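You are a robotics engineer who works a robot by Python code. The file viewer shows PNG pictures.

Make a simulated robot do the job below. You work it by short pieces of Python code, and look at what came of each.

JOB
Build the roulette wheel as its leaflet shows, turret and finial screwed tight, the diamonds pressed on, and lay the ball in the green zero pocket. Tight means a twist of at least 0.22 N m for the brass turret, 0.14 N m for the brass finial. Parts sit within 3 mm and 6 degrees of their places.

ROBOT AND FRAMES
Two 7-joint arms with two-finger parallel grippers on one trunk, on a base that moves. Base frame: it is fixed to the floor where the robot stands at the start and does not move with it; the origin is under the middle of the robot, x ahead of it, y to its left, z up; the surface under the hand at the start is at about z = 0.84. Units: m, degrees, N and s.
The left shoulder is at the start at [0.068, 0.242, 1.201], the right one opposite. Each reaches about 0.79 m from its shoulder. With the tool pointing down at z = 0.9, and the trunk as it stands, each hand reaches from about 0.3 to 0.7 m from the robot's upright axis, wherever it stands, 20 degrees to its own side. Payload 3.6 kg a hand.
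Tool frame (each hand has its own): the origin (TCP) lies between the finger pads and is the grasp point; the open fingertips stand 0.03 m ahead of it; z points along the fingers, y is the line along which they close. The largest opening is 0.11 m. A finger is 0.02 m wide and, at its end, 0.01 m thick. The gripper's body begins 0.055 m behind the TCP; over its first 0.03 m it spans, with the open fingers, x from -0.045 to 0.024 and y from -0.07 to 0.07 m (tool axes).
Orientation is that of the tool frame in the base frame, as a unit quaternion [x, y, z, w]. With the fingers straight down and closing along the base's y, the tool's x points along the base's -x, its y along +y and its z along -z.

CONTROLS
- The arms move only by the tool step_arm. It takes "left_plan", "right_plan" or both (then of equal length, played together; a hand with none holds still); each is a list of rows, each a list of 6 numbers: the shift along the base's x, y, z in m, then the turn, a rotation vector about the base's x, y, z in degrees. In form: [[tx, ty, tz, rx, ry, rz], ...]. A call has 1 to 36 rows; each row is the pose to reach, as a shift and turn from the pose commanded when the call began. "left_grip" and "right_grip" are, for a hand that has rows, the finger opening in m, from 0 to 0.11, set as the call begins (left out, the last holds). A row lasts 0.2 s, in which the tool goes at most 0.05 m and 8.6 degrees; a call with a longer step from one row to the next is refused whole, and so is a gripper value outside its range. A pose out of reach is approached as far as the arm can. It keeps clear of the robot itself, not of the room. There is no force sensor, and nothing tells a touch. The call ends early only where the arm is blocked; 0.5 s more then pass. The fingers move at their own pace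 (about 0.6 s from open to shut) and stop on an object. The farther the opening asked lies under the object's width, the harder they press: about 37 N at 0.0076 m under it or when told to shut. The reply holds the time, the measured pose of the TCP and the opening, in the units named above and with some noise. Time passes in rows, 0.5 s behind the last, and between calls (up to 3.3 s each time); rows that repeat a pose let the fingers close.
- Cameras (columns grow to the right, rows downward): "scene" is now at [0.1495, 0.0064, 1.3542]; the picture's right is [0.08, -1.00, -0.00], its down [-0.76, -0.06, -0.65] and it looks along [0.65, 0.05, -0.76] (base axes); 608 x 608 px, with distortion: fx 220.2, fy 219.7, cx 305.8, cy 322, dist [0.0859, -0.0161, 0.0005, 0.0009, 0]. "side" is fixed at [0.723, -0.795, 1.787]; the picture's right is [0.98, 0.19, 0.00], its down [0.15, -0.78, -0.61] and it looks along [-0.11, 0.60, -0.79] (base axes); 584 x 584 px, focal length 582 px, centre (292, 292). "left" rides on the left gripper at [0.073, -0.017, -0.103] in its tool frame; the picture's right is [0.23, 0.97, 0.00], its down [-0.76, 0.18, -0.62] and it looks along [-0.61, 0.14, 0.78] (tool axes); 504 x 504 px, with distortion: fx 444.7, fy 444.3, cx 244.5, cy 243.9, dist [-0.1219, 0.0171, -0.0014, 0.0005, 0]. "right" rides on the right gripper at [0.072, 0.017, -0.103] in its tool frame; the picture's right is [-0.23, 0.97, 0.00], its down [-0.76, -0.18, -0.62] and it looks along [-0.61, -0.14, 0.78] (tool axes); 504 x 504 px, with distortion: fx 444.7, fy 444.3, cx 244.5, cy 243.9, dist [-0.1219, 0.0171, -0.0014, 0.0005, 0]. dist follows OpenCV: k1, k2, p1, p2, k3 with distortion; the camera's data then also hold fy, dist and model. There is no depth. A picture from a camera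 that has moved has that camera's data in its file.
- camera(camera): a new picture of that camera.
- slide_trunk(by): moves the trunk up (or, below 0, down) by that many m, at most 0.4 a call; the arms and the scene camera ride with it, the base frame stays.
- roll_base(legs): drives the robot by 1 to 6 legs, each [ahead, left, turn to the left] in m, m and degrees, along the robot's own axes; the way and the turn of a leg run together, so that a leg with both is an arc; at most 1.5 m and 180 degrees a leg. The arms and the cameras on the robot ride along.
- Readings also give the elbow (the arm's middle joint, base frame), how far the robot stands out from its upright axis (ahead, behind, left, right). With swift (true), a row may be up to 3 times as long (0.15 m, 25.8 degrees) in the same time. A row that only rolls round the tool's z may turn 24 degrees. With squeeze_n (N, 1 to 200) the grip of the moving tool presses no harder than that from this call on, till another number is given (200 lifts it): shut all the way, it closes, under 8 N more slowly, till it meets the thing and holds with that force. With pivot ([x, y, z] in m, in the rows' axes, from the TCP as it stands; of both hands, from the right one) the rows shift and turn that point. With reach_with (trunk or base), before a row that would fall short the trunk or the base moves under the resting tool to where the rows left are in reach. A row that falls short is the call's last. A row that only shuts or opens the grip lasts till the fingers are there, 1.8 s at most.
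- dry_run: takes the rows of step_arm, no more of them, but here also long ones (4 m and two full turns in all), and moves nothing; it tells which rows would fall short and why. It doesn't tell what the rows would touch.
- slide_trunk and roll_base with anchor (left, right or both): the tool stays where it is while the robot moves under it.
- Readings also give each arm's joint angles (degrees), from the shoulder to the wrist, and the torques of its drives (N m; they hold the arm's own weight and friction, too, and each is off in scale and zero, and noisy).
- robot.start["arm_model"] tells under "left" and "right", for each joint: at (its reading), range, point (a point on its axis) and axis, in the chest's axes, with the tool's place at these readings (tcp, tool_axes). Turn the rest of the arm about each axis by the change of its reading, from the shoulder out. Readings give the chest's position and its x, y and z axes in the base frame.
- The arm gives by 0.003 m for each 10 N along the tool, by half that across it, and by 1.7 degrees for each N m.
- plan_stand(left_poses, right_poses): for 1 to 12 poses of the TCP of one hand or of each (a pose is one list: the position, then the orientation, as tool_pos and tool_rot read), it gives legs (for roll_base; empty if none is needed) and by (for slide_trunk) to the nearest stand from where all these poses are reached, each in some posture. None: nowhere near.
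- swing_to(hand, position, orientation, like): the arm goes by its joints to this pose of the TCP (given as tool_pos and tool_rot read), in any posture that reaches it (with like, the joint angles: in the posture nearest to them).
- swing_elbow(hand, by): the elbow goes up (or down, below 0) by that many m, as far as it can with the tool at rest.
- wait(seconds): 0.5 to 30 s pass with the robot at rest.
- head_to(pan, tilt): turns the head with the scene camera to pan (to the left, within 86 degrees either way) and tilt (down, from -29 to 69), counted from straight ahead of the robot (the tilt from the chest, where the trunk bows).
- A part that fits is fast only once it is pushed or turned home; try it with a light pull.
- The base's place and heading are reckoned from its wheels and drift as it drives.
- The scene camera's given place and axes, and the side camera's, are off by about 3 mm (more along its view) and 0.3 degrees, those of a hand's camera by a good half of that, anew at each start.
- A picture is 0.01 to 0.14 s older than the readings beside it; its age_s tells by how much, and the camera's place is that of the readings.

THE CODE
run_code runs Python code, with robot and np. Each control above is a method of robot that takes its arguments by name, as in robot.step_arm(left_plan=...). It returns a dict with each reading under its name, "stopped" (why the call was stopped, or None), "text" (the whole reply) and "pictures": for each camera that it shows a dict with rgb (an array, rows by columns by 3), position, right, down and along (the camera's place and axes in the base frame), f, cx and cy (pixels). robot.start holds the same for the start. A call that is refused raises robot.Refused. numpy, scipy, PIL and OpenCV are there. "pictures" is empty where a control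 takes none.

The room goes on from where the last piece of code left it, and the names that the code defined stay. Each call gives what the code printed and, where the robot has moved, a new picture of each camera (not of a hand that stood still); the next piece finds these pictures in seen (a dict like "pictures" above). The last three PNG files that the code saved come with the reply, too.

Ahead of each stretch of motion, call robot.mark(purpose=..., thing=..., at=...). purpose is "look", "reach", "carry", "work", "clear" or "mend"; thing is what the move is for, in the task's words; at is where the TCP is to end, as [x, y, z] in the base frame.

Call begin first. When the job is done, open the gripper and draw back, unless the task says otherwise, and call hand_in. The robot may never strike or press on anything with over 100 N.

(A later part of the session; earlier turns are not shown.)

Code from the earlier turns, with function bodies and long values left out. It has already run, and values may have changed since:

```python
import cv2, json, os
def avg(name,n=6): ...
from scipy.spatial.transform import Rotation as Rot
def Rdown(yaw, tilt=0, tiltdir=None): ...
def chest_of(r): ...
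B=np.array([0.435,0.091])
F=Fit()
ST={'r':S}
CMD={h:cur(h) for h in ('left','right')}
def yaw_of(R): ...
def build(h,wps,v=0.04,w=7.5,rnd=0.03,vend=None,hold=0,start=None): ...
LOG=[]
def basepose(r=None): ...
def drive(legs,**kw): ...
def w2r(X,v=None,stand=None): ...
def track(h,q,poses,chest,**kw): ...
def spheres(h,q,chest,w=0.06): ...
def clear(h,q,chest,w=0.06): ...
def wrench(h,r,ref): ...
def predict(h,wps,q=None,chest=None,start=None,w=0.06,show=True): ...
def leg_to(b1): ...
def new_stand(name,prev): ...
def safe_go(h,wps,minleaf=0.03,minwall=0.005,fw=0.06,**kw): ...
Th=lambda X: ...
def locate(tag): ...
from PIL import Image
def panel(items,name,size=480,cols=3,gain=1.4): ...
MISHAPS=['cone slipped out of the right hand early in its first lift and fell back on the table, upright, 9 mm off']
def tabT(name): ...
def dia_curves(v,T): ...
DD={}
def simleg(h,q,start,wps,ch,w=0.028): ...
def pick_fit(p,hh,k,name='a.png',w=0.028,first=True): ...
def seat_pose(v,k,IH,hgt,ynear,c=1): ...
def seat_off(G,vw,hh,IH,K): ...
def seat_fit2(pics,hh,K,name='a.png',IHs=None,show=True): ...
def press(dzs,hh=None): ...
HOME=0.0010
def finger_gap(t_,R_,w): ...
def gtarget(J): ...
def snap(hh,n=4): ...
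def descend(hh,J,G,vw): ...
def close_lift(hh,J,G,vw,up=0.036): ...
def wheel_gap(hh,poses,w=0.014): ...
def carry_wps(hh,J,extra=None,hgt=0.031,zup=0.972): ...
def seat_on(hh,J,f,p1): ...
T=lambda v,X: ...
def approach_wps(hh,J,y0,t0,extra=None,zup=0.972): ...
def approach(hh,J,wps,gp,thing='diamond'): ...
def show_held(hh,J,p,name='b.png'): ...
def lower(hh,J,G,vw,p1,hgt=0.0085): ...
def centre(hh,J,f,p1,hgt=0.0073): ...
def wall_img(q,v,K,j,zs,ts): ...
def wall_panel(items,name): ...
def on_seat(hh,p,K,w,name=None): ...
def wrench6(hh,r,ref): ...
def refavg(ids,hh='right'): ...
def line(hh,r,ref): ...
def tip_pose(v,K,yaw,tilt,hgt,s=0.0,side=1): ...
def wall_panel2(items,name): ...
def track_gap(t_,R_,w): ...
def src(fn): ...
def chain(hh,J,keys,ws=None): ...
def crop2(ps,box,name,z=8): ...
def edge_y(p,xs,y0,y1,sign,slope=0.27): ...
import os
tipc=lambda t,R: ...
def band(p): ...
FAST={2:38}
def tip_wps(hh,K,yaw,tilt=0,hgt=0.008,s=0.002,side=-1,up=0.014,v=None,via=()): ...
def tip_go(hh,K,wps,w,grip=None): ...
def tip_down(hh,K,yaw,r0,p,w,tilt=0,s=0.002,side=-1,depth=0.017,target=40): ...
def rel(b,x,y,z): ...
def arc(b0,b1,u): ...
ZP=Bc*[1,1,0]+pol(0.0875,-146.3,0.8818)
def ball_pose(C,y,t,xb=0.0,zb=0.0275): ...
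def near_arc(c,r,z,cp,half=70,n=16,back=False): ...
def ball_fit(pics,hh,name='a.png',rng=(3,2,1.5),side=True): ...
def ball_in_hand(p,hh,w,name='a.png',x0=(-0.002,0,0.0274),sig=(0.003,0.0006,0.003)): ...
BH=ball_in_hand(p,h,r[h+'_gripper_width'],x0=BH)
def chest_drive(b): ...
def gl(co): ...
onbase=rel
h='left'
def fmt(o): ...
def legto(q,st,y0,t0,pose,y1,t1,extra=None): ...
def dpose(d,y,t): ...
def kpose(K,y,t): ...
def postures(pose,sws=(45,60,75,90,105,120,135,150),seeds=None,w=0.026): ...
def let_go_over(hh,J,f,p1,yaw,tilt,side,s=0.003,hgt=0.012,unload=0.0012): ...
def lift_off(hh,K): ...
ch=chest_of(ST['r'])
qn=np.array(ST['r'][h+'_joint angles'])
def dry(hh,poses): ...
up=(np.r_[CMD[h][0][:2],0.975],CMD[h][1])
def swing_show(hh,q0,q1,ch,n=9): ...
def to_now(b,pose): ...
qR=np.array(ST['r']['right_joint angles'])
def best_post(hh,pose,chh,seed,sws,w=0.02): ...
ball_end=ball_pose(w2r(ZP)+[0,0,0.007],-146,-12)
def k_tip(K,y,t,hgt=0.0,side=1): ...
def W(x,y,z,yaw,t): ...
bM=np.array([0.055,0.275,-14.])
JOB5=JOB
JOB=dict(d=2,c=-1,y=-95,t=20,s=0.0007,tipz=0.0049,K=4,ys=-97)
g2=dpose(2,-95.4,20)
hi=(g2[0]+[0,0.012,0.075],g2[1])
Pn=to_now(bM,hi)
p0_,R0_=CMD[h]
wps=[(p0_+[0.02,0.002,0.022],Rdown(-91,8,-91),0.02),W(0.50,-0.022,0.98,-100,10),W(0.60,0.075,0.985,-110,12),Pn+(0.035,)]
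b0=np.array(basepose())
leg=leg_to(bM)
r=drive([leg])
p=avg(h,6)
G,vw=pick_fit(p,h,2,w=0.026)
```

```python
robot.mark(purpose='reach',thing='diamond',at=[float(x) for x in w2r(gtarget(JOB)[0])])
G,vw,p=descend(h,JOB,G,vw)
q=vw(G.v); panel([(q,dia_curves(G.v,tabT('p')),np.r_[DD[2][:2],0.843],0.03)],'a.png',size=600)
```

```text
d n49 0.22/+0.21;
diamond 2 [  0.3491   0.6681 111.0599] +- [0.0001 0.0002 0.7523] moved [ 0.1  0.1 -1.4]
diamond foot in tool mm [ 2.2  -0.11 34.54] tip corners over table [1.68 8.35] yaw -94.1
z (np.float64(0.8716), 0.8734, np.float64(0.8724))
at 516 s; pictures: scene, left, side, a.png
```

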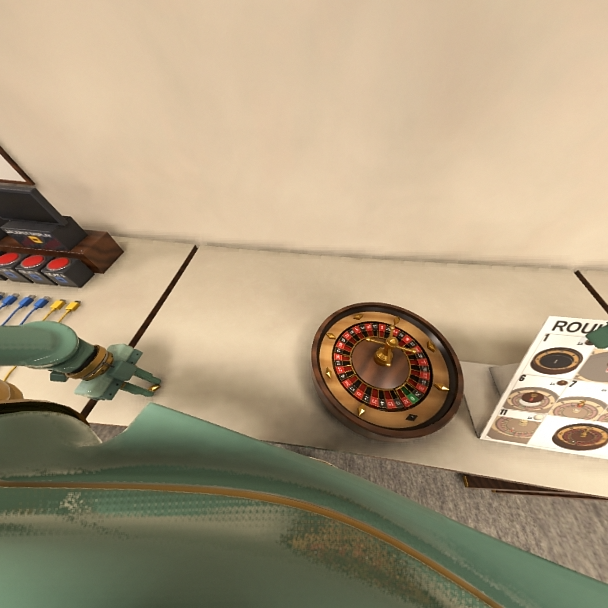

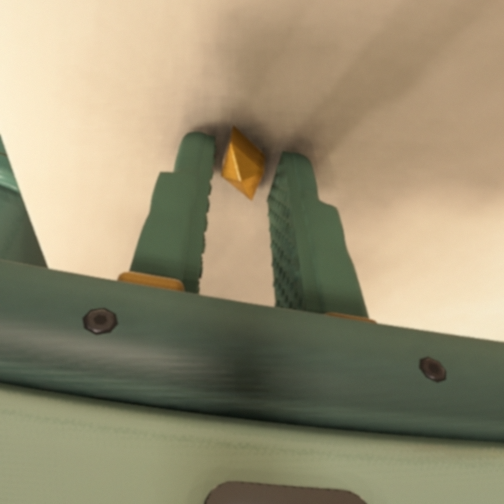

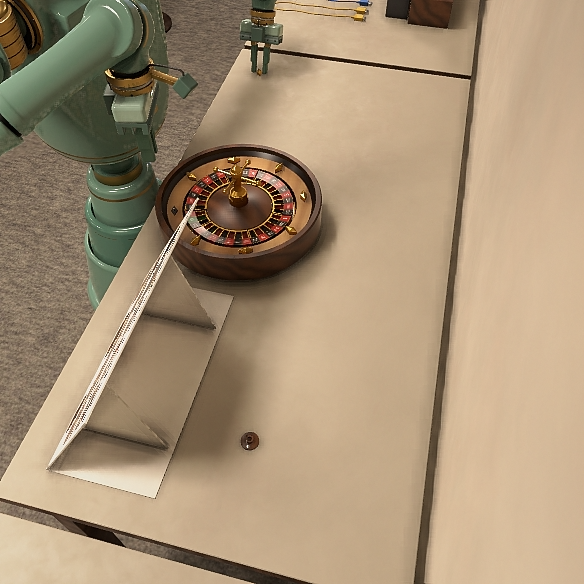

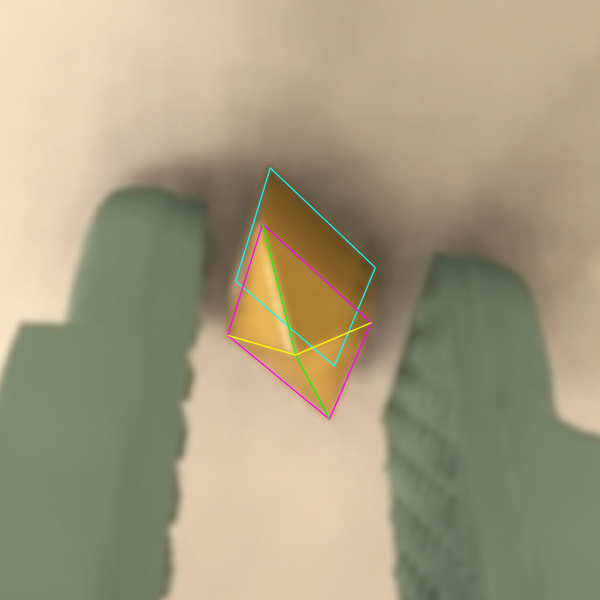

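```python
r=close_lift(h,JOB,G,vw)
crop2(JOB['pics'],(210,115,285,205),'b.png',7)
```

```text
fix mm [-0.1 -0.2 -0.1]
width 0.0127 z (np.float64(0.8718), 0.8727, np.float64(0.8723)) depth 4.79
width 0.0127
in hand mm [-0.12 -0.02  0.03] deg [-0.01 -0.02  0.12] sd [0.23 0.1  0.37] [0.34 0.55 0.68]
 ih0 n32 0.19/-0.16; ih1 n32 0.14/+0.10;
at 518 s; pictures: scene, left, side, a.png, b.png
```

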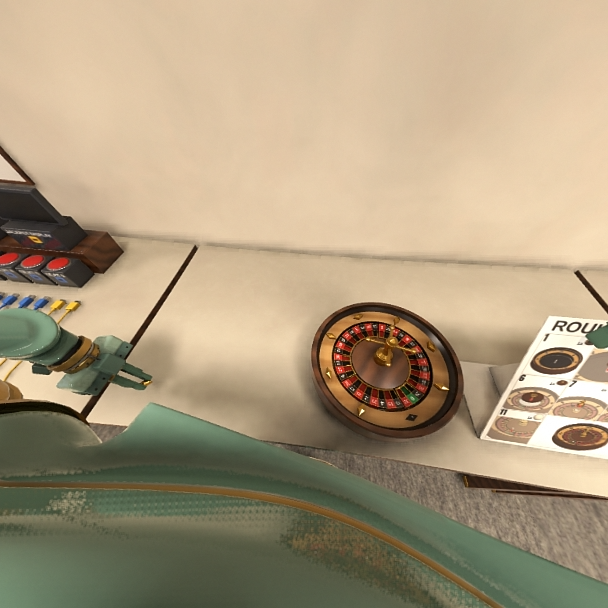

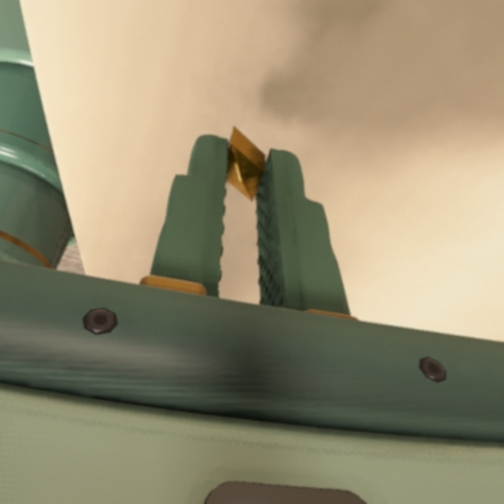

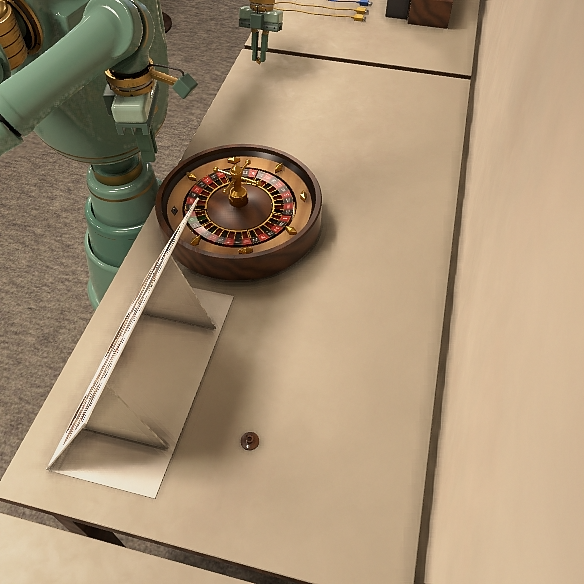

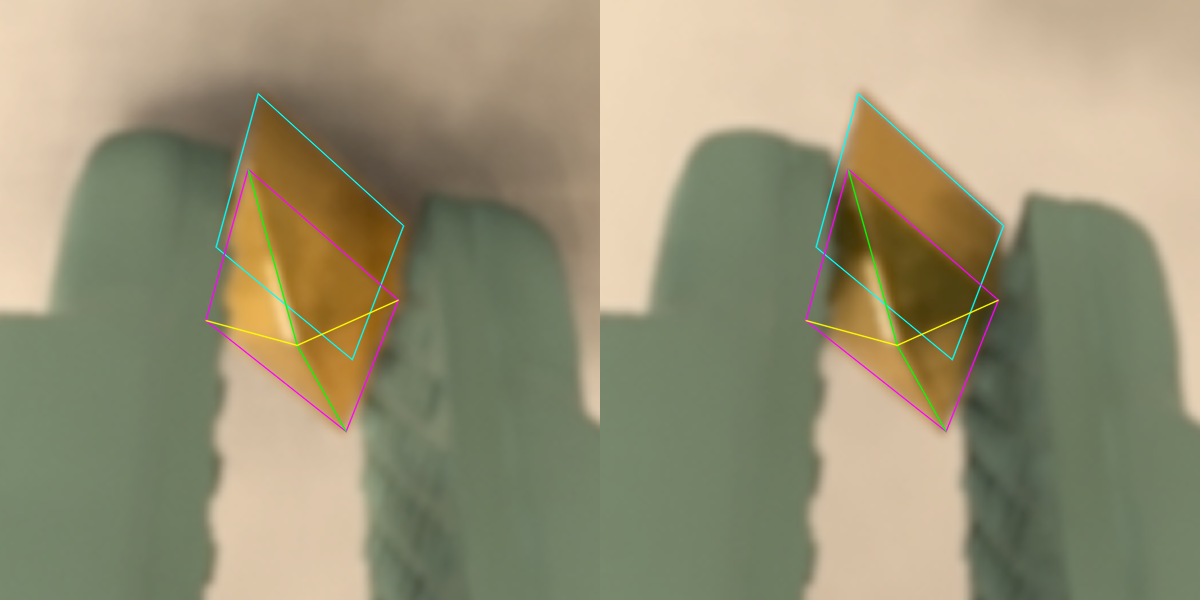

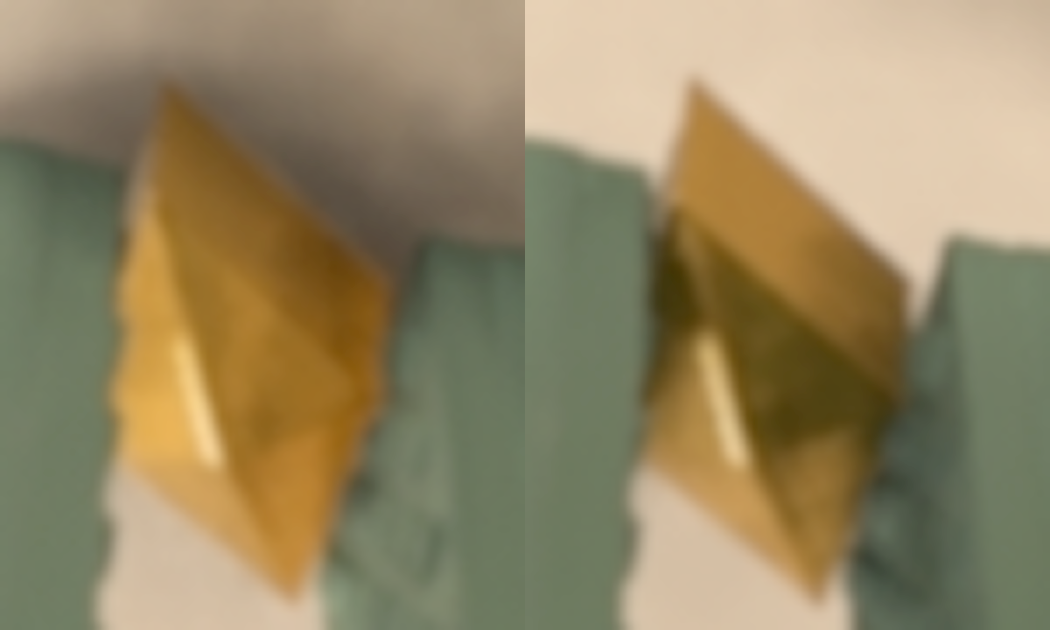

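```python
wps=carry_wps(h,JOB,extra=[[0.455,0.56,0.955],[0.445,0.34,0.98],[0.325,0.17,0.98]]); wps[0]=(CMD[h][0]+[0.015,-0.012,0.018],wps[0][1],0.025)
for w_ in wps: print(w_[0].round(3),round(yaw_of(w_[1])))
sp=seat_pose(F.v,4,JOB['IH'],HOME,JOB['ys']); print(wheel_gap(h,build(h,wps,v=0.015)),wheel_gap(h,[(w2r(sp[0]),sp[1])],0.0175),track_gap(*sp,0.0175),finger_gap(*sp,0.0175))
print(dry(h,wps+[(w2r(sp[0]),sp[1])])); predict(h,wps+[(w2r(sp[0]),sp[1])],w=0.014)
def arm_turret(hh,wps):
    chh=chest_of(ST['r']); o=track(hh,np.array(ST['r'][hh+'_joint angles']),build(hh,wps,v=0.03),chh); g=1
    for q,_ in o:
        s,nm=spheres(hh,q,chh,0.014); s=s[[n in('upper','fore') for n in nm]]; rr=np.hypot(*(s[:,:2]-B[:2]).T)
        g=min(g,(np.hypot(np.maximum(rr-0.057,0),np.maximum(s[:,2]-0.999,0))-s[:,3]).min(),(np.hypot(np.maximum(rr-0.181,0),np.maximum(s[:,2]-0.913,0))-s[:,3]).min())
    return g
print('arm to wheel',arm_turret(h,wps+[(w2r(sp[0]),sp[1])]))
```

```text
[0.365 0.666 0.926] -95
[0.455 0.56  0.955] -96
[0.445 0.34  0.98 ] -96
[0.325 0.17  0.98 ] -97
[0.309 0.065 0.972] -97
[0.307 0.054 0.954] -97
gap to turret 0.025, to rim 0.013 gap to turret 0.011, to rim 0.002 0.9 (2.4, 3.4)
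Traceback (most recent call last):
  File "code348", line 4, in <module>
    print(dry(h,wps+[(w2r(sp[0]),sp[1])])); predict(h,wps+[(w2r(sp[0]),sp[1])],w=0.014)
          ~~~^^^^^^^^^^^^^^^^^^^^^^^^^^^^
  File "code340", line 3, in dry
    t=robot.dry_run(**{hh+'_plan':rows_of(hh,poses)})['text']; return t
                                  ~~~~~~~^^^^^^^^^^
  File "code82", line 4, in rows_of
    for p,R in poses:
        ^^^
ValueError: too many values to unpack (expected 2)
at 518 s; pictures: none, as the robot has not moved
```

```python
t=dry(h,[w_[:2] for w_ in wps]+[(w2r(sp[0]),sp[1])]); print(t); predict(h,wps+[(w2r(sp[0]),sp[1])],w=0.014)
def arm_turret(hh,wps):
    chh=chest_of(ST['r']); o=track(hh,np.array(ST['r'][hh+'_joint angles']),build(hh,wps,v=0.03),chh); g=1
    for q,_ in o:
        s,nm=spheres(hh,q,chh,0.014); s=s[[n in('upper','fore') for n in nm]]; rr=np.hypot(*(s[:,:2]-B[:2]).T)
        g=min(g,(np.hypot(np.maximum(rr-0.057,0),np.maximum(s[:,2]-0.999,0))-s[:,3]).min(),(np.hypot(np.maximum(rr-0.181,0),np.maximum(s[:,2]-0.913,0))-s[:,3]).min())
    return g
ga=arm_turret(h,wps+[(w2r(sp[0]),sp[1])]); print('arm to wheel',ga); assert 'every row' in t and ga>0.05
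r=safe_go(h,wps,fw=0.014,v=0.04,hold=2)
p=snap(h,8); JOB['p1']=p; G,vw=seat_fit2([(p,JOB['w'],JOB['IH'])],h,4,name='c.png'); f=seat_off(G,vw,h,JOB['IH'],4); show_held(h,JOB,p)
```

```text
every row is in reach
   [0.365 0.666 0.926] q [ 49. 108. -93. 120. 118. -44. -75.] err 0.000 marg 24 j4 sw 54 leaf 0.623 upper wall 0.499 low 0.12
   [0.455 0.56  0.955] q [ 52.  91. -76. 120. 111. -63. -41.] err 0.000 marg 22 j4 sw 76 leaf 0.623 upper wall 0.403 low 0.14
   [0.445 0.34  0.98 ] q [ 63.  55. -76. 127.  97. -84.  10.] err 0.000 marg 16 j4 sw 99 leaf 0.441 finger wall 0.400 low 0.16
   [0.325 0.17  0.98 ] q [ 66.  19. -87. 124.  86. -97.  50.] err 0.000 marg 15 j4 sw 107 leaf 0.262 finger wall 0.412 low 0.13
   [0.309 0.065 0.972] q [ 66.  -1. -88. 104.  85. -96.  48.] err 0.000 marg 22 j2 sw 110 leaf 0.158 finger wall 0.421 low 0.12
   [0.307 0.054 0.954] q [ 63.  -3. -89. 100.  82. -94.  45.] err 0.000 marg 20 j2 sw 112 leaf 0.146 finger wall 0.445 low 0.11
   [0.307 0.054 0.924] q [ 60.  -2. -90.  97.  77. -90.  42.] err 0.000 marg 21 j2 sw 113 leaf 0.145 finger wall 0.450 low 0.10
arm to wheel 0.07751456665539762
model: leaf 0.146 wall 0.401 low 0.111 margin 15 j4 [ 63.  -3. -88. 100.  82. -94.  45.]
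left pos [0.3082 0.0518 0.9537] yaw -97.2 z-axis [-0.044 -0.34  -0.939] w 0.0127 err mm [ 1.3 -1.9 -0.7] 
   q [65.3, -2.6, -90.2, 99.6, 82.2, -91.6, 45.5] tau [9.65, -3.92, 7.46, 2.71, -0.18, 0.23, -0.01] elbow [0.4165, 0.3878, 1.1144]
t 522.7 base [0.0581, 0.2769, -14.6] chest [0.086, 0.2684, 1.2707] stopped: None
 0in n38 0.39/+0.01; 0out n21 0.18/-0.10; 0rim n5 0.41/-0.41; 0K n32 0.14/+0.11; w0_3 n16 0.31/+0.25; w0_8 n4 0.62/+0.43; w0_7 n28 0.17/-0.16;
n [ 0.01 -0.26  0.78  0.64 -1.34 -0.44] sd [1.41 1.41 1.29 0.26 0.36 0.6 ] rimi [0.1655] phx [-131.693] rt [-0.0007  0.0003  0.0004  0.003   0.0014]
foot from seat mm [ 1.54 -1.44 29.59] (toward camera -1.23, across 1.71) yaw -0.08 lean [0.1  0.07]
at 523 s; pictures: scene, left, side, c.png, b.png
```

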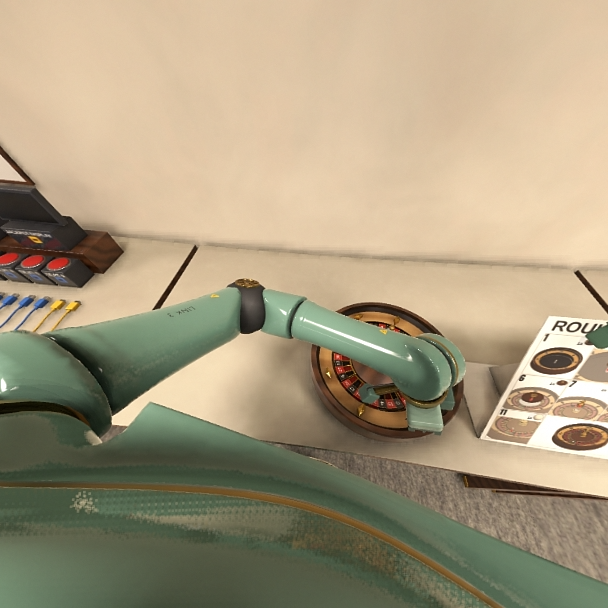

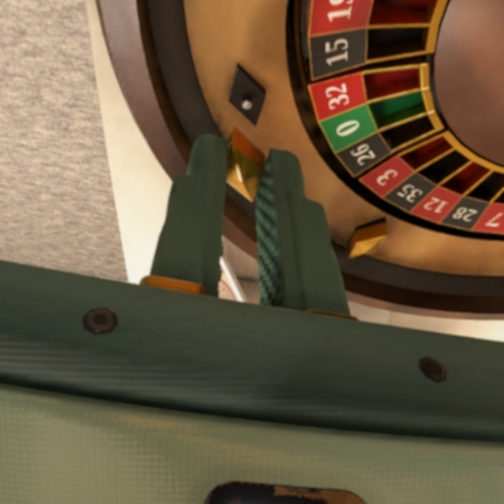

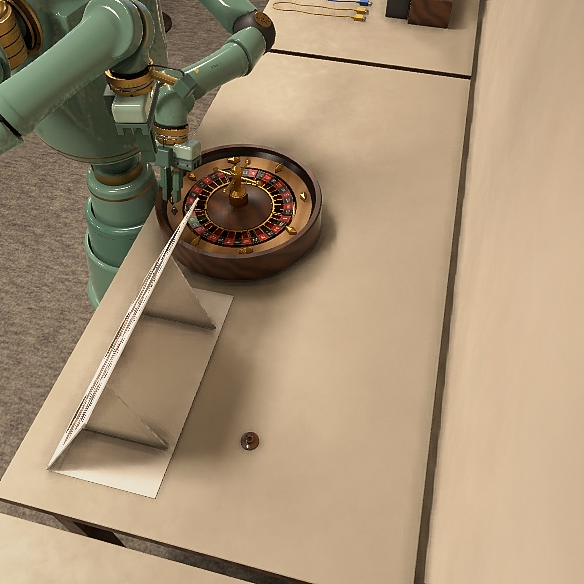

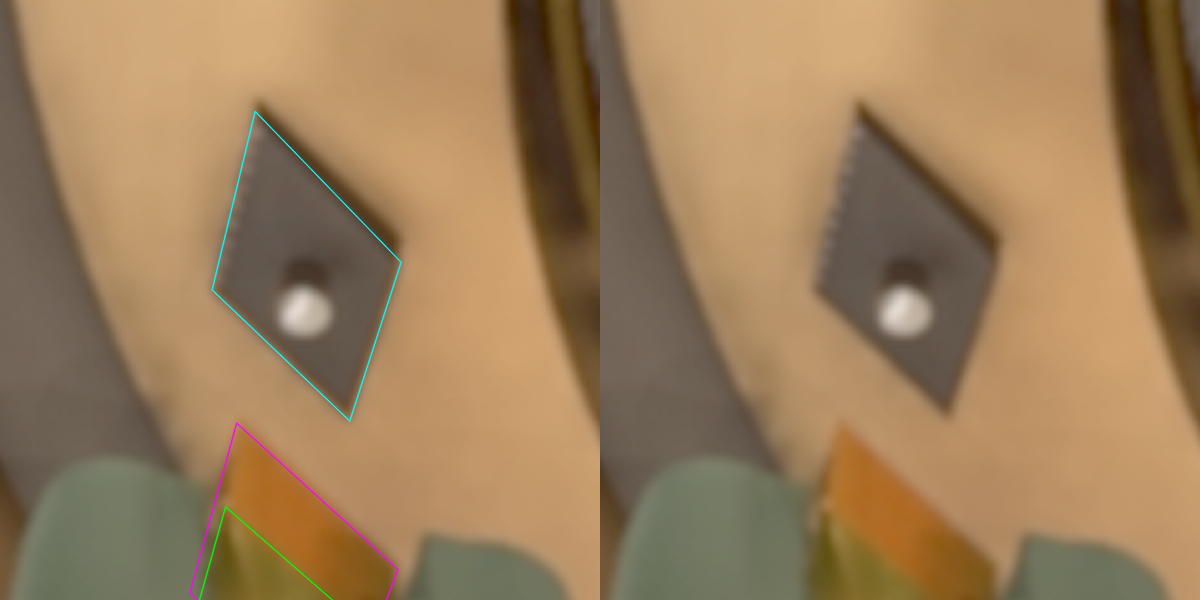

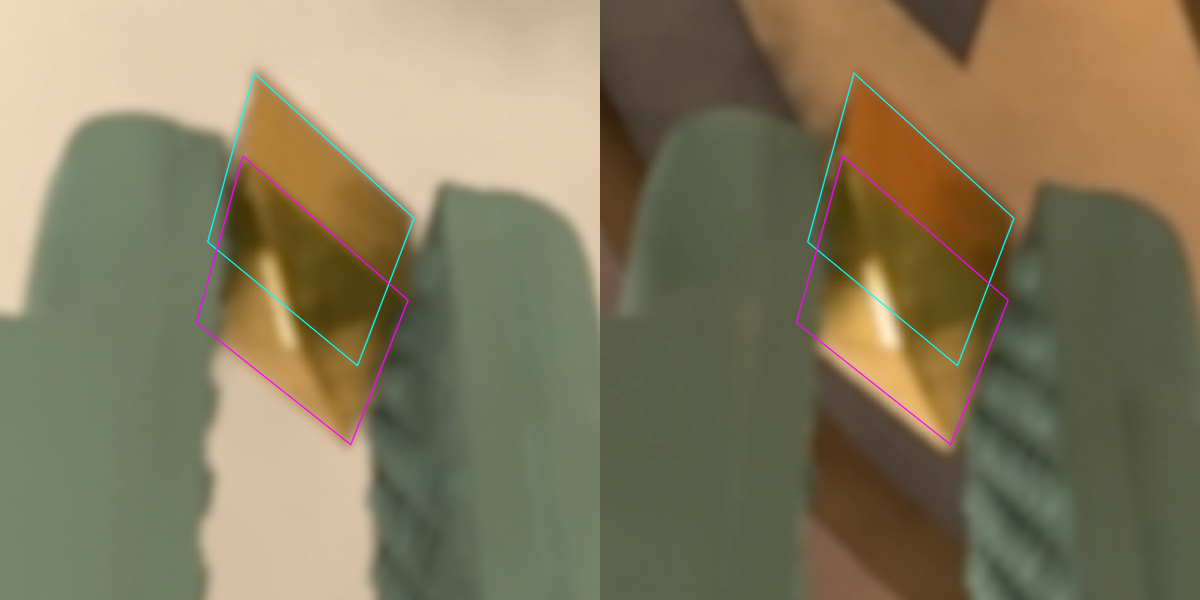

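```python
G,vw,f,_=lower(h,JOB,G,vw,JOB['p1']); print(f)
```

```text
move mm [ -1.6   1.4 -21.1] gap (2.4, 3.4)
 0in n38 0.40/-0.00; 0out n21 0.18/-0.10; 0rim n6 0.36/-0.36; 0K n32 0.15/+0.11; w0_3 n16 0.31/+0.25; w0_8 n4 0.63/+0.33; w0_7 n28 0.13/-0.11; 1in n31 0.28/+0.11; 1out n19 0.11/+0.08; 1rim n9 0.41/-0.41; 1K n12 0.07/-0.02; w1_3 n16 0.17/+0.05; w1_8 n5 0.54/+0.54; w1_7 n27 0.16/-0.10;
n [ 0.09 -0.05  0.23  0.82 -0.82  0.01] sd [1.39 1.42 1.32 0.25 0.31 0.55] rimi [0.1655] phx [-131.7235] rt [-0.0006  0.0003  0.0004  0.0027  0.0015]
foot from seat mm [-0.09  0.82  8.66] (toward camera 0.80, across -0.20) yaw -0.15 lean [ 0.14 -0.04]
z (np.float64(0.9321), 0.933, np.float64(0.9333)) width 0.0127
[-0.0001  0.0008  0.0087]
at 524 s; pictures: scene, left, side, a.png
```

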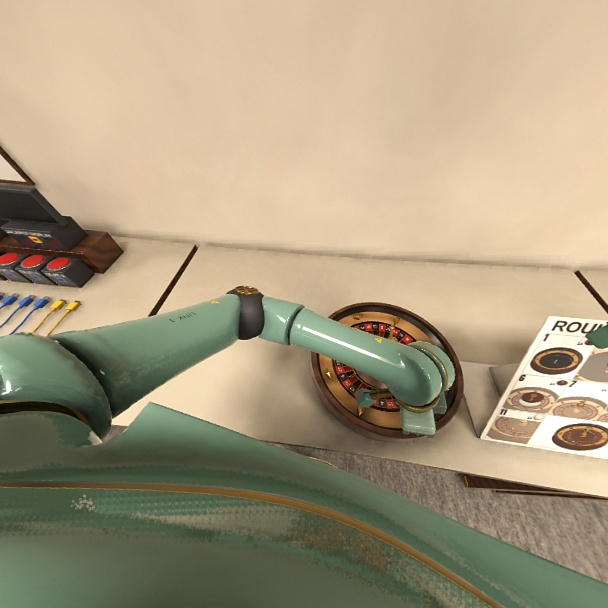

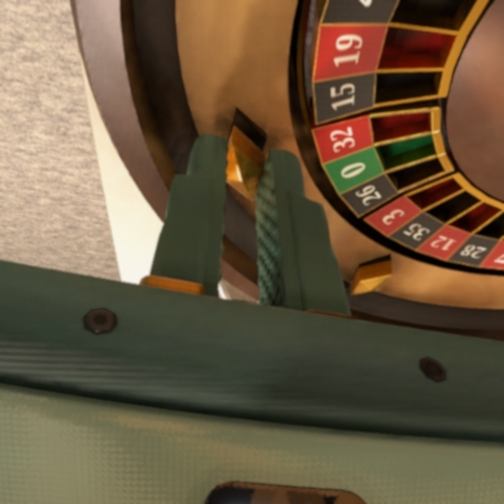

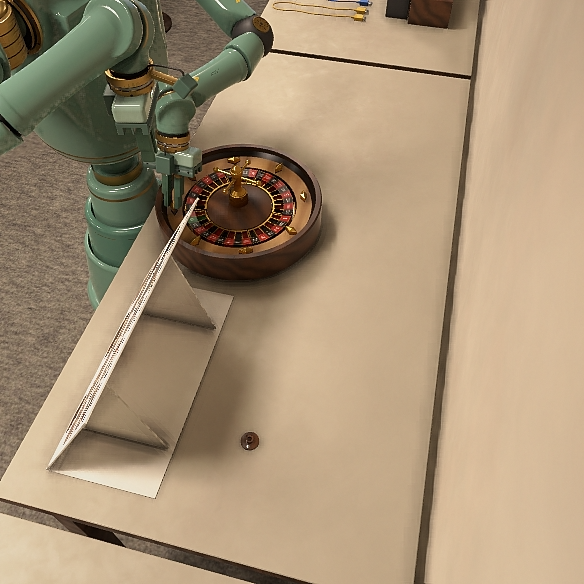

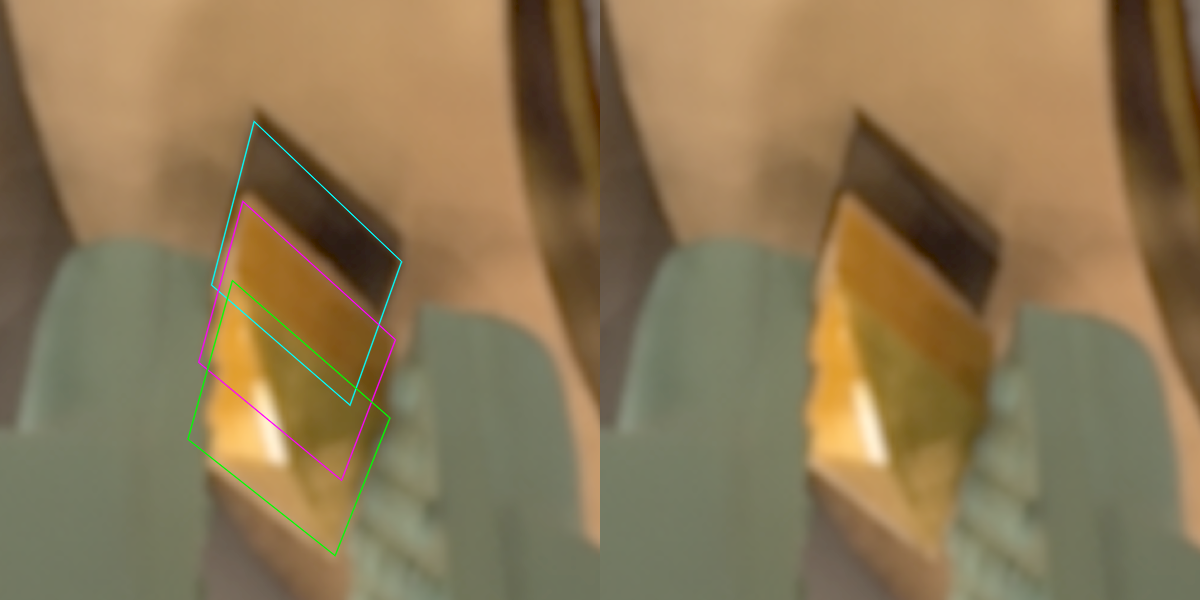

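```python
f=seat_on(h,JOB,f,JOB['p1']); print(f,ST['r'][h+'_tool_pos'],CMD[h][0])
tp=k_tip(4,-97,8,side=-1); k3=k_tip(3,-115,0,side=-1)
for sd in (1,-1): print(sd,wheel_gap(h,[k_tip(4,-97,8,side=sd)],0.0),wheel_gap(h,[k_tip(3,-115,0,side=sd)],0.0))
ps=[(CMD[h][0]+[0,0,0.015],CMD[h][1]),(tp[0]+[0,0,0.012],tp[1]),(tp[0]-[0,0,0.018],tp[1]),(tp[0]+[0,0,0.015],tp[1]),(k3[0]+[0,0,0.012],k3[1]),(k3[0]-[0,0,0.018],k3[1])]
print(dry(h,ps)); predict(h,ps,w=0.002)
```

```text
F [ 0.2 -0.3 -0.1]
foot from seat mm [ 0.41 -0.58  1.13] (toward camera -0.52, across 0.48) yaw -0.15 lean [0.16 0.01]
[ 0.0004 -0.0006  0.0011] [0.3068, 0.0525, 0.9251] [0.3053 0.0543 0.9248]
1 gap to turret 0.021, to rim 0.006 gap to turret 0.030, to rim 0.010
-1 gap to turret 0.016, to rim 0.011 gap to turret 0.024, to rim 0.016
every row is in reach
   [0.305 0.054 0.94 ] q [ 64.  -2. -91.  99.  80. -90.  45.] err 0.000 marg 21 j2 sw 110 leaf 0.147 finger wall 0.444 low 0.11
   [0.309 0.045 0.944] q [  69.  -11.  -93.   88.   94. -101.   48.] err 0.000 marg 12 j2 sw 105 leaf 0.130 hand wall 0.445 low 0.13
   [0.309 0.045 0.914] q [ 66. -11. -95.  85.  89. -97.  45.] err 0.000 marg 12 j2 sw 106 leaf 0.127 hand wall 0.453 low 0.12
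   [0.309 0.045 0.947] q [  69.  -11.  -93.   89.   94. -101.   49.] err 0.000 marg 12 j2 sw 105 leaf 0.128 hand wall 0.448 low 0.13
   [0.314 0.15  0.944] q [  73.    2.  -97.  108.  101. -108.   41.] err 0.000 marg 15 j2 sw 99 leaf 0.146 hand wall 0.416 low 0.14
   [0.314 0.15  0.914] q [  69.    2.  -99.  105.   96. -106.   38.] err 0.000 marg 25 j2 sw 101 leaf 0.209 hand wall 0.421 low 0.13
at 525 s; pictures: scene, left, side, a.png
```

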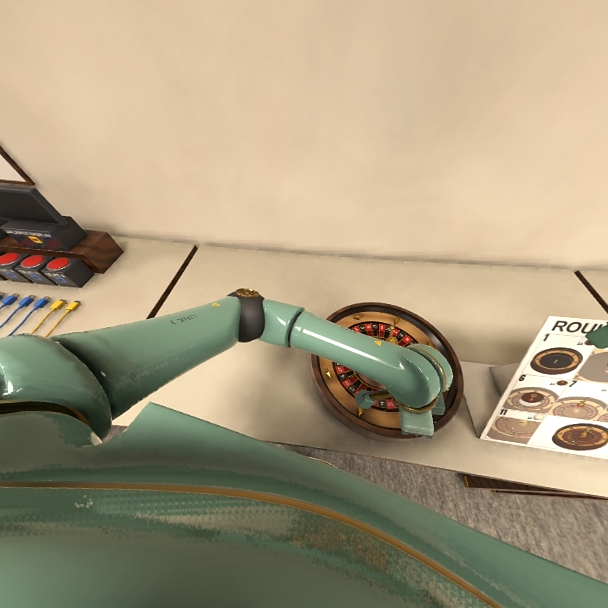

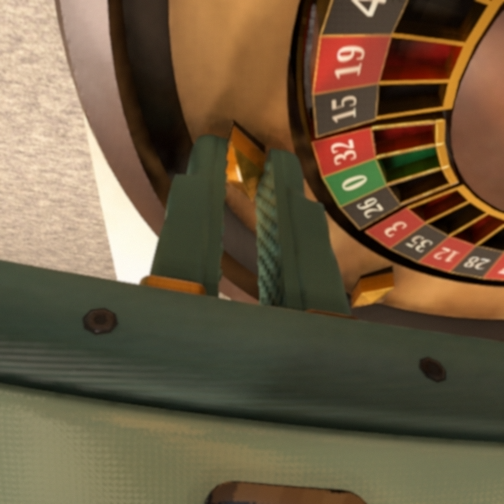

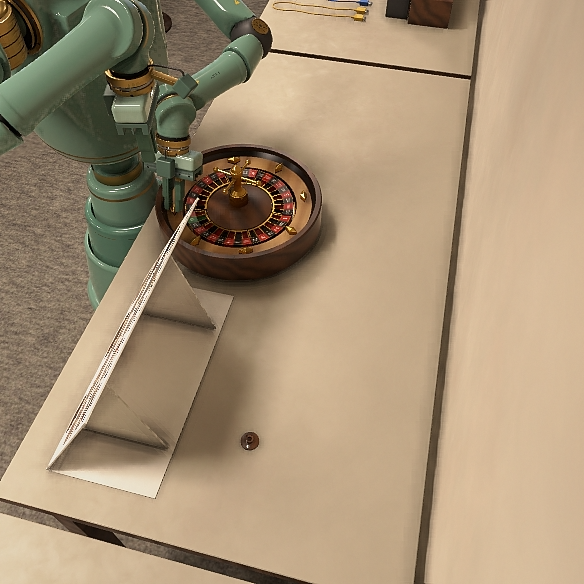

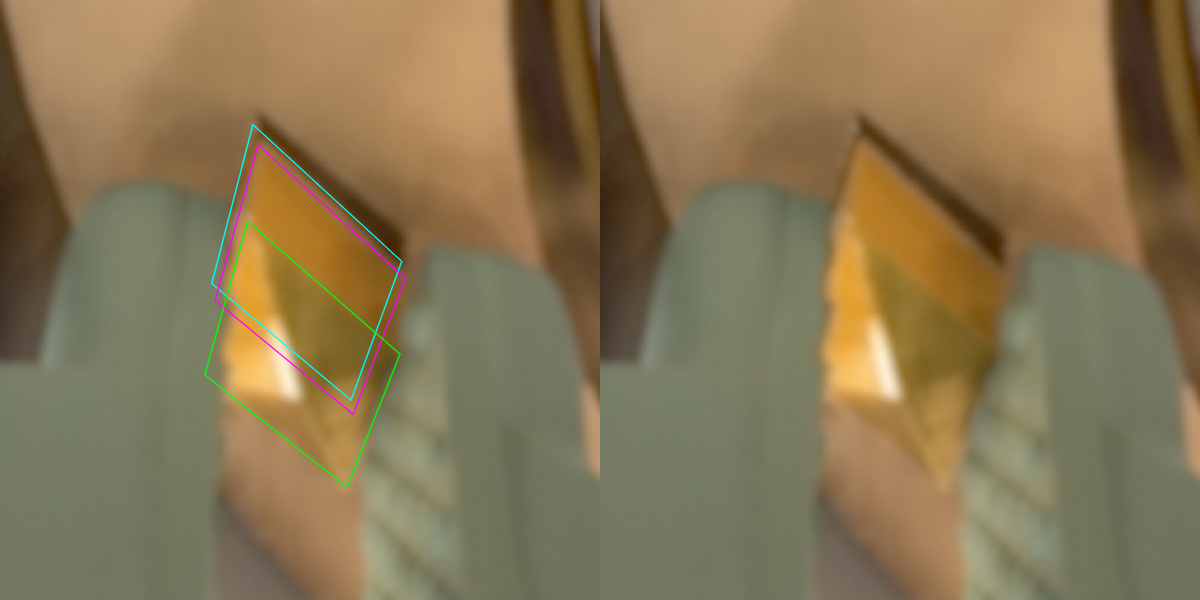

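```python
r0,p=let_go_over(h,JOB,f,JOB['p1'],-97,9,-1,unload=0.0003)
```

```text
at 527 s; pictures: scene, left, side, b.png
```

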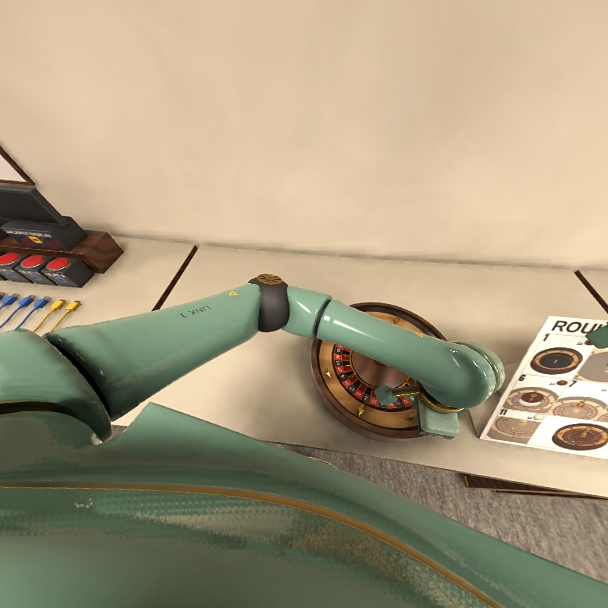

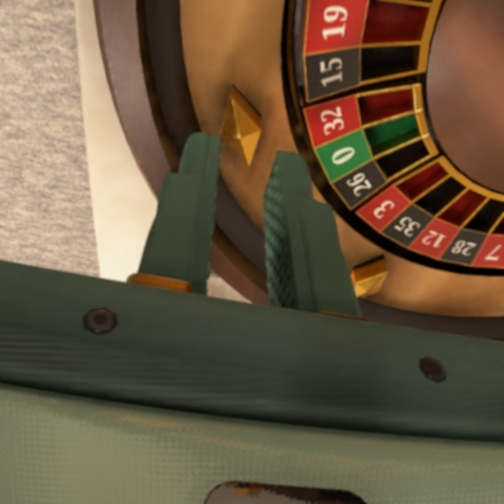

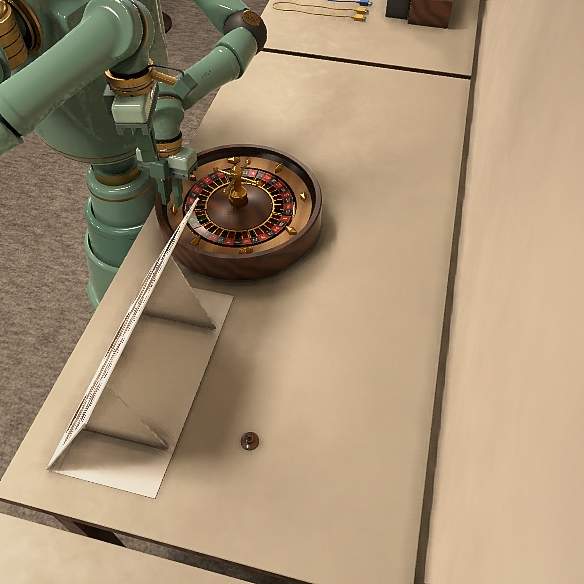

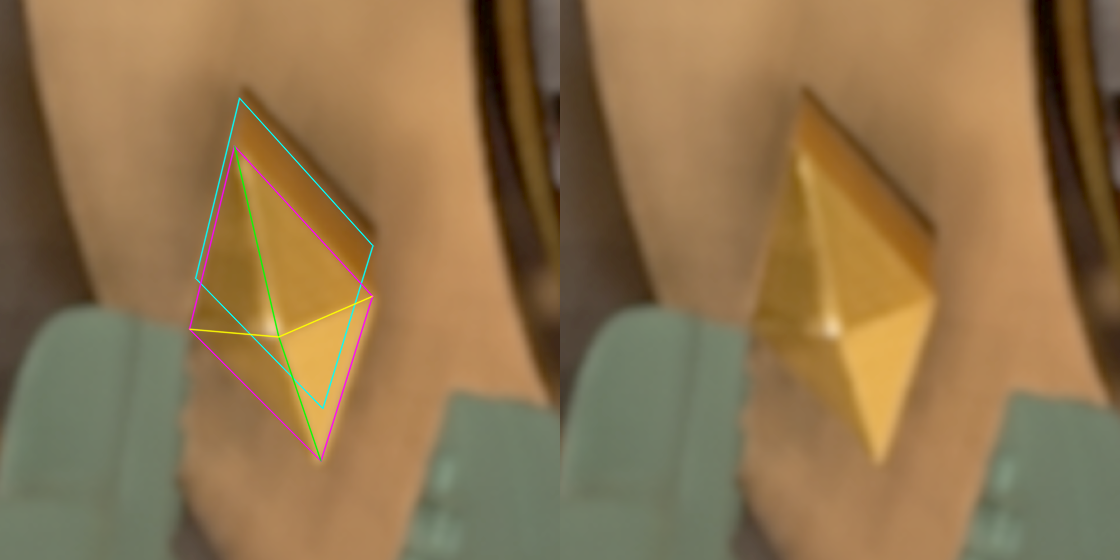

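```python
r=tip_down(h,4,-97,r0,p,0.0175,tilt=9,s=0.003,side=-1,depth=0.0175); os.replace('a.png','b.png')
assert not r['stopped'] and 30<FAST[4]<55
wps=tip_wps(h,3,-112,hgt=0.009,up=0.011,side=-1); print(wheel_gap(h,build(h,wps)[2:],0.0))
r0,p=tip_go(h,3,wps,0.0)
r=tip_down(h,3,-112,r0,p,0.0,depth=0.018); print(FAST,r['right_gripper_width'])
```

```text
to contact mm [  1.    0.5 -11.8]
F [ 4.8  2.5 44.2] 0.0002 None
seat in tool mm [ 4.17 -3.82 40.28] tips over seat 10.83
gap to turret 0.017, to rim 0.011
model: leaf 0.131 wall 0.420 low 0.121 margin 13 j2 [  72.    2.  -97.  107.  101. -108.   43.]
to contact mm [-2.6  0.3 -9. ]
STOPPED stopped in row 8 (left hand): the arm was blocked; the commanded pose is now the measured one
F [0.5 0.9 4.6] 0.0002 stopped in row 8 (left hand): the arm was blocked; the commanded pose is now the measured one
seat in tool mm [ 4.48 -4.33 41.73] tips over seat 11.71
{2: 38, 1: 38.9, 0: 42.5, 7: 42.2, 6: 38.8, 5: 41.1, 4: 44.2, 3: 4.6} 0.0115
at 534 s; pictures: scene, left, side, b.png, a.png
```

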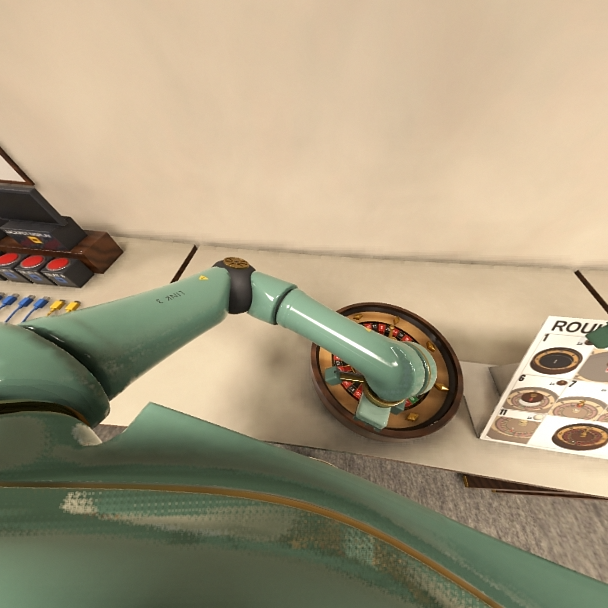

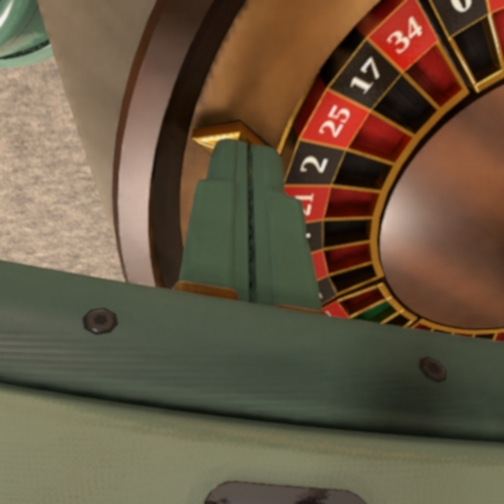

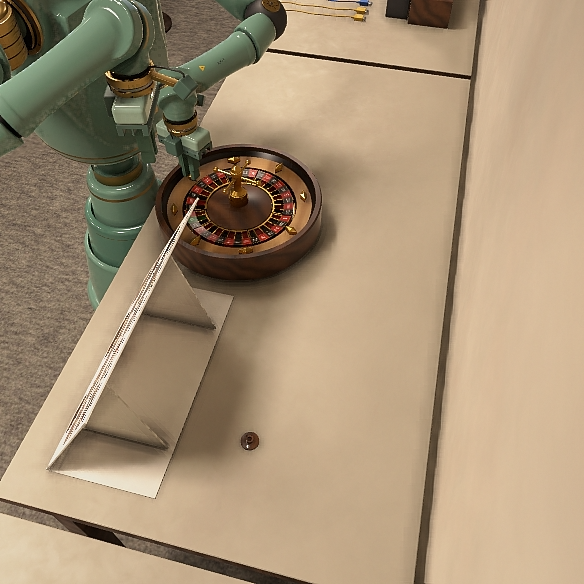

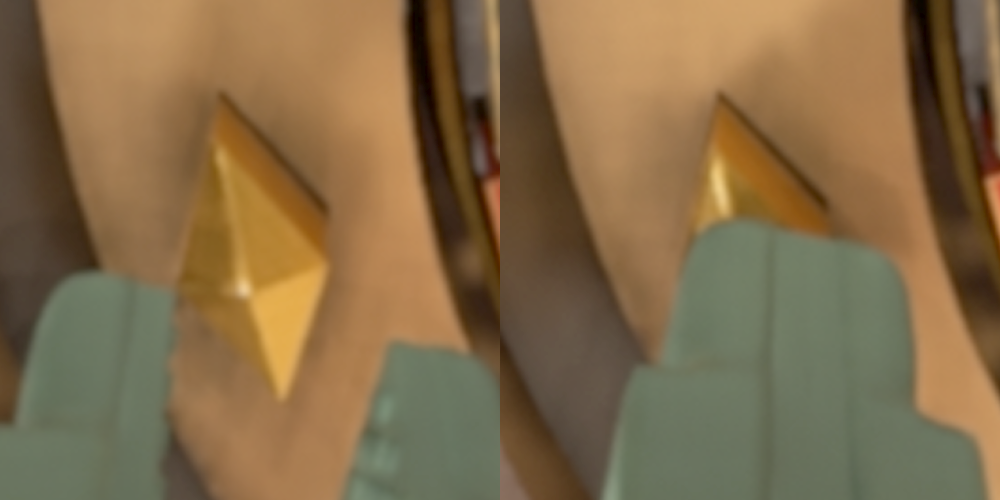

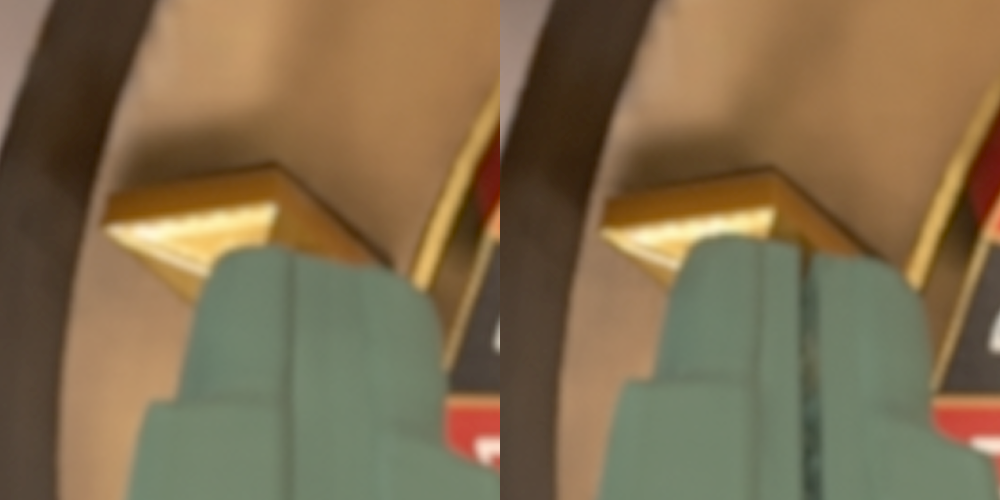

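```python
MISHAPS.append('the first fingertip press on seat 3 ended in a blocked stop (nothing moved)')
print(ST['r']['text'][:900]); p=avg(h,4); G,vw=on_seat(h,p,3,0.0); REF3=r0
Image.fromarray(cv2.resize(p['rgb'][80:330,150:340],None,fx=4,fy=4,interpolation=cv2.INTER_CUBIC)).save('a.png')
print(CMD[h][0],ST['ztouch'],[ (x['t'],x['left_gripper_width'],x['left_tool_pos']) for x in LOG[-3:]])
```

```text
t: 533.7
left_tool_pos: [0.3149, 0.1473, 0.9337]
left_tool_rot: [0.83, 0.558, 0.004, 0.001]
left_gripper_width: 0.0002
left_joint angles: [71.6, 1.8, -98.1, 106.3, 99.6, -107.9, 43.3]
left_joint torques: [8.94, -2.25, 5.76, 1.28, 0.11, 0.11, -0.05]
left_elbow: [0.4362, 0.405, 1.1448]
right_tool_pos: [0.354, -0.0942, 1.1882]
right_tool_rot: [0.996, 0.094, -0.002, -0.001]
right_gripper_width: 0.0115
right_joint angles: [93.3, 61.5, -66.1, 120.0, -134.0, 141.8, -20.1]
right_joint torques: [11.09, 0.79, 6.85, -0.64, -0.04, -0.06, -0.05]
right_elbow: [0.1444, -0.2666, 1.2778]
left joints allow a turn about the tool's z of: [220.0, -130.0]
trunk travel left (down, up): [-0.385, 0.378]
robot x, y, heading: [0.0581, 0.2767, -14.6]
stands out: [0.478, 0.316, 0.299, 0.576]
chest position: [0.0862, 0.2676, 1.2705]
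chest axes: [[0.9649, -0.2492, -0.0829], [0.2501, 0.9682, 0.0004], [0.0802, -0.0211, 
seat in tool mm [ 4.48 -4.32 41.73] tips over seat 11.72
[0.3149 0.1473 0.9337] 0.9316378149206476 [(529.2, 0.0002, [0.3102, 0.0466, 0.9337]), (531.5, 0.0002, [0.3163, 0.149, 0.9412]), (533.7, 0.0002, [0.3149, 0.1473, 0.9337])]
at 534 s; pictures: a.png
```

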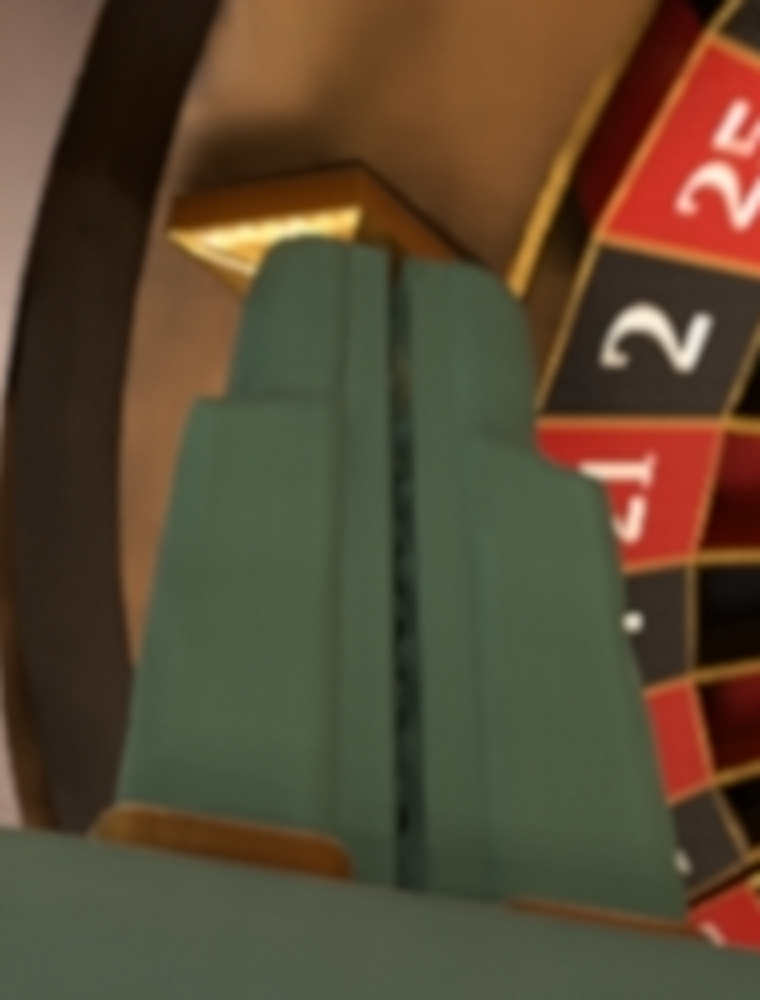

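```python
pr=avg('right',4); ball_in_hand(pr,'right',0.0115,x0=BH,name='b.png')
robot.mark(purpose='work',thing='diamond',at=[float(x) for x in CMD[h][0]])
r=press((0.003,0.006,0.009,0.0115,0.013),h); Fv=wrench(h,r,REF3); print('F',Fv,r['stopped'],r[h+'_gripper_width'],r[h+'_tool_pos'])
if not r['stopped'] and Fv[2]<37:
    e=min(0.004,(40-Fv[2])/2300); r=press((e,),h); Fv=wrench(h,r,REF3); print('F',Fv,r['stopped'])
FAST[3]=float(Fv[2]); p=avg(h,4); on_seat(h,p,3,0.0); ST['ztouch']=0.9335
```

```text
ball n25 0.10/-0.03;
ball in hand mm [-3.93 -0.84 29.83] [0.44 0.14 0.75]
F [ 1.2  7.4 38.8] None 0.0003 [0.3149, 0.1473, 0.9333]
seat in tool mm [ 4.32 -4.75 41.05] tips over seat 11.08
at 535 s; pictures: scene, side, b.png
```

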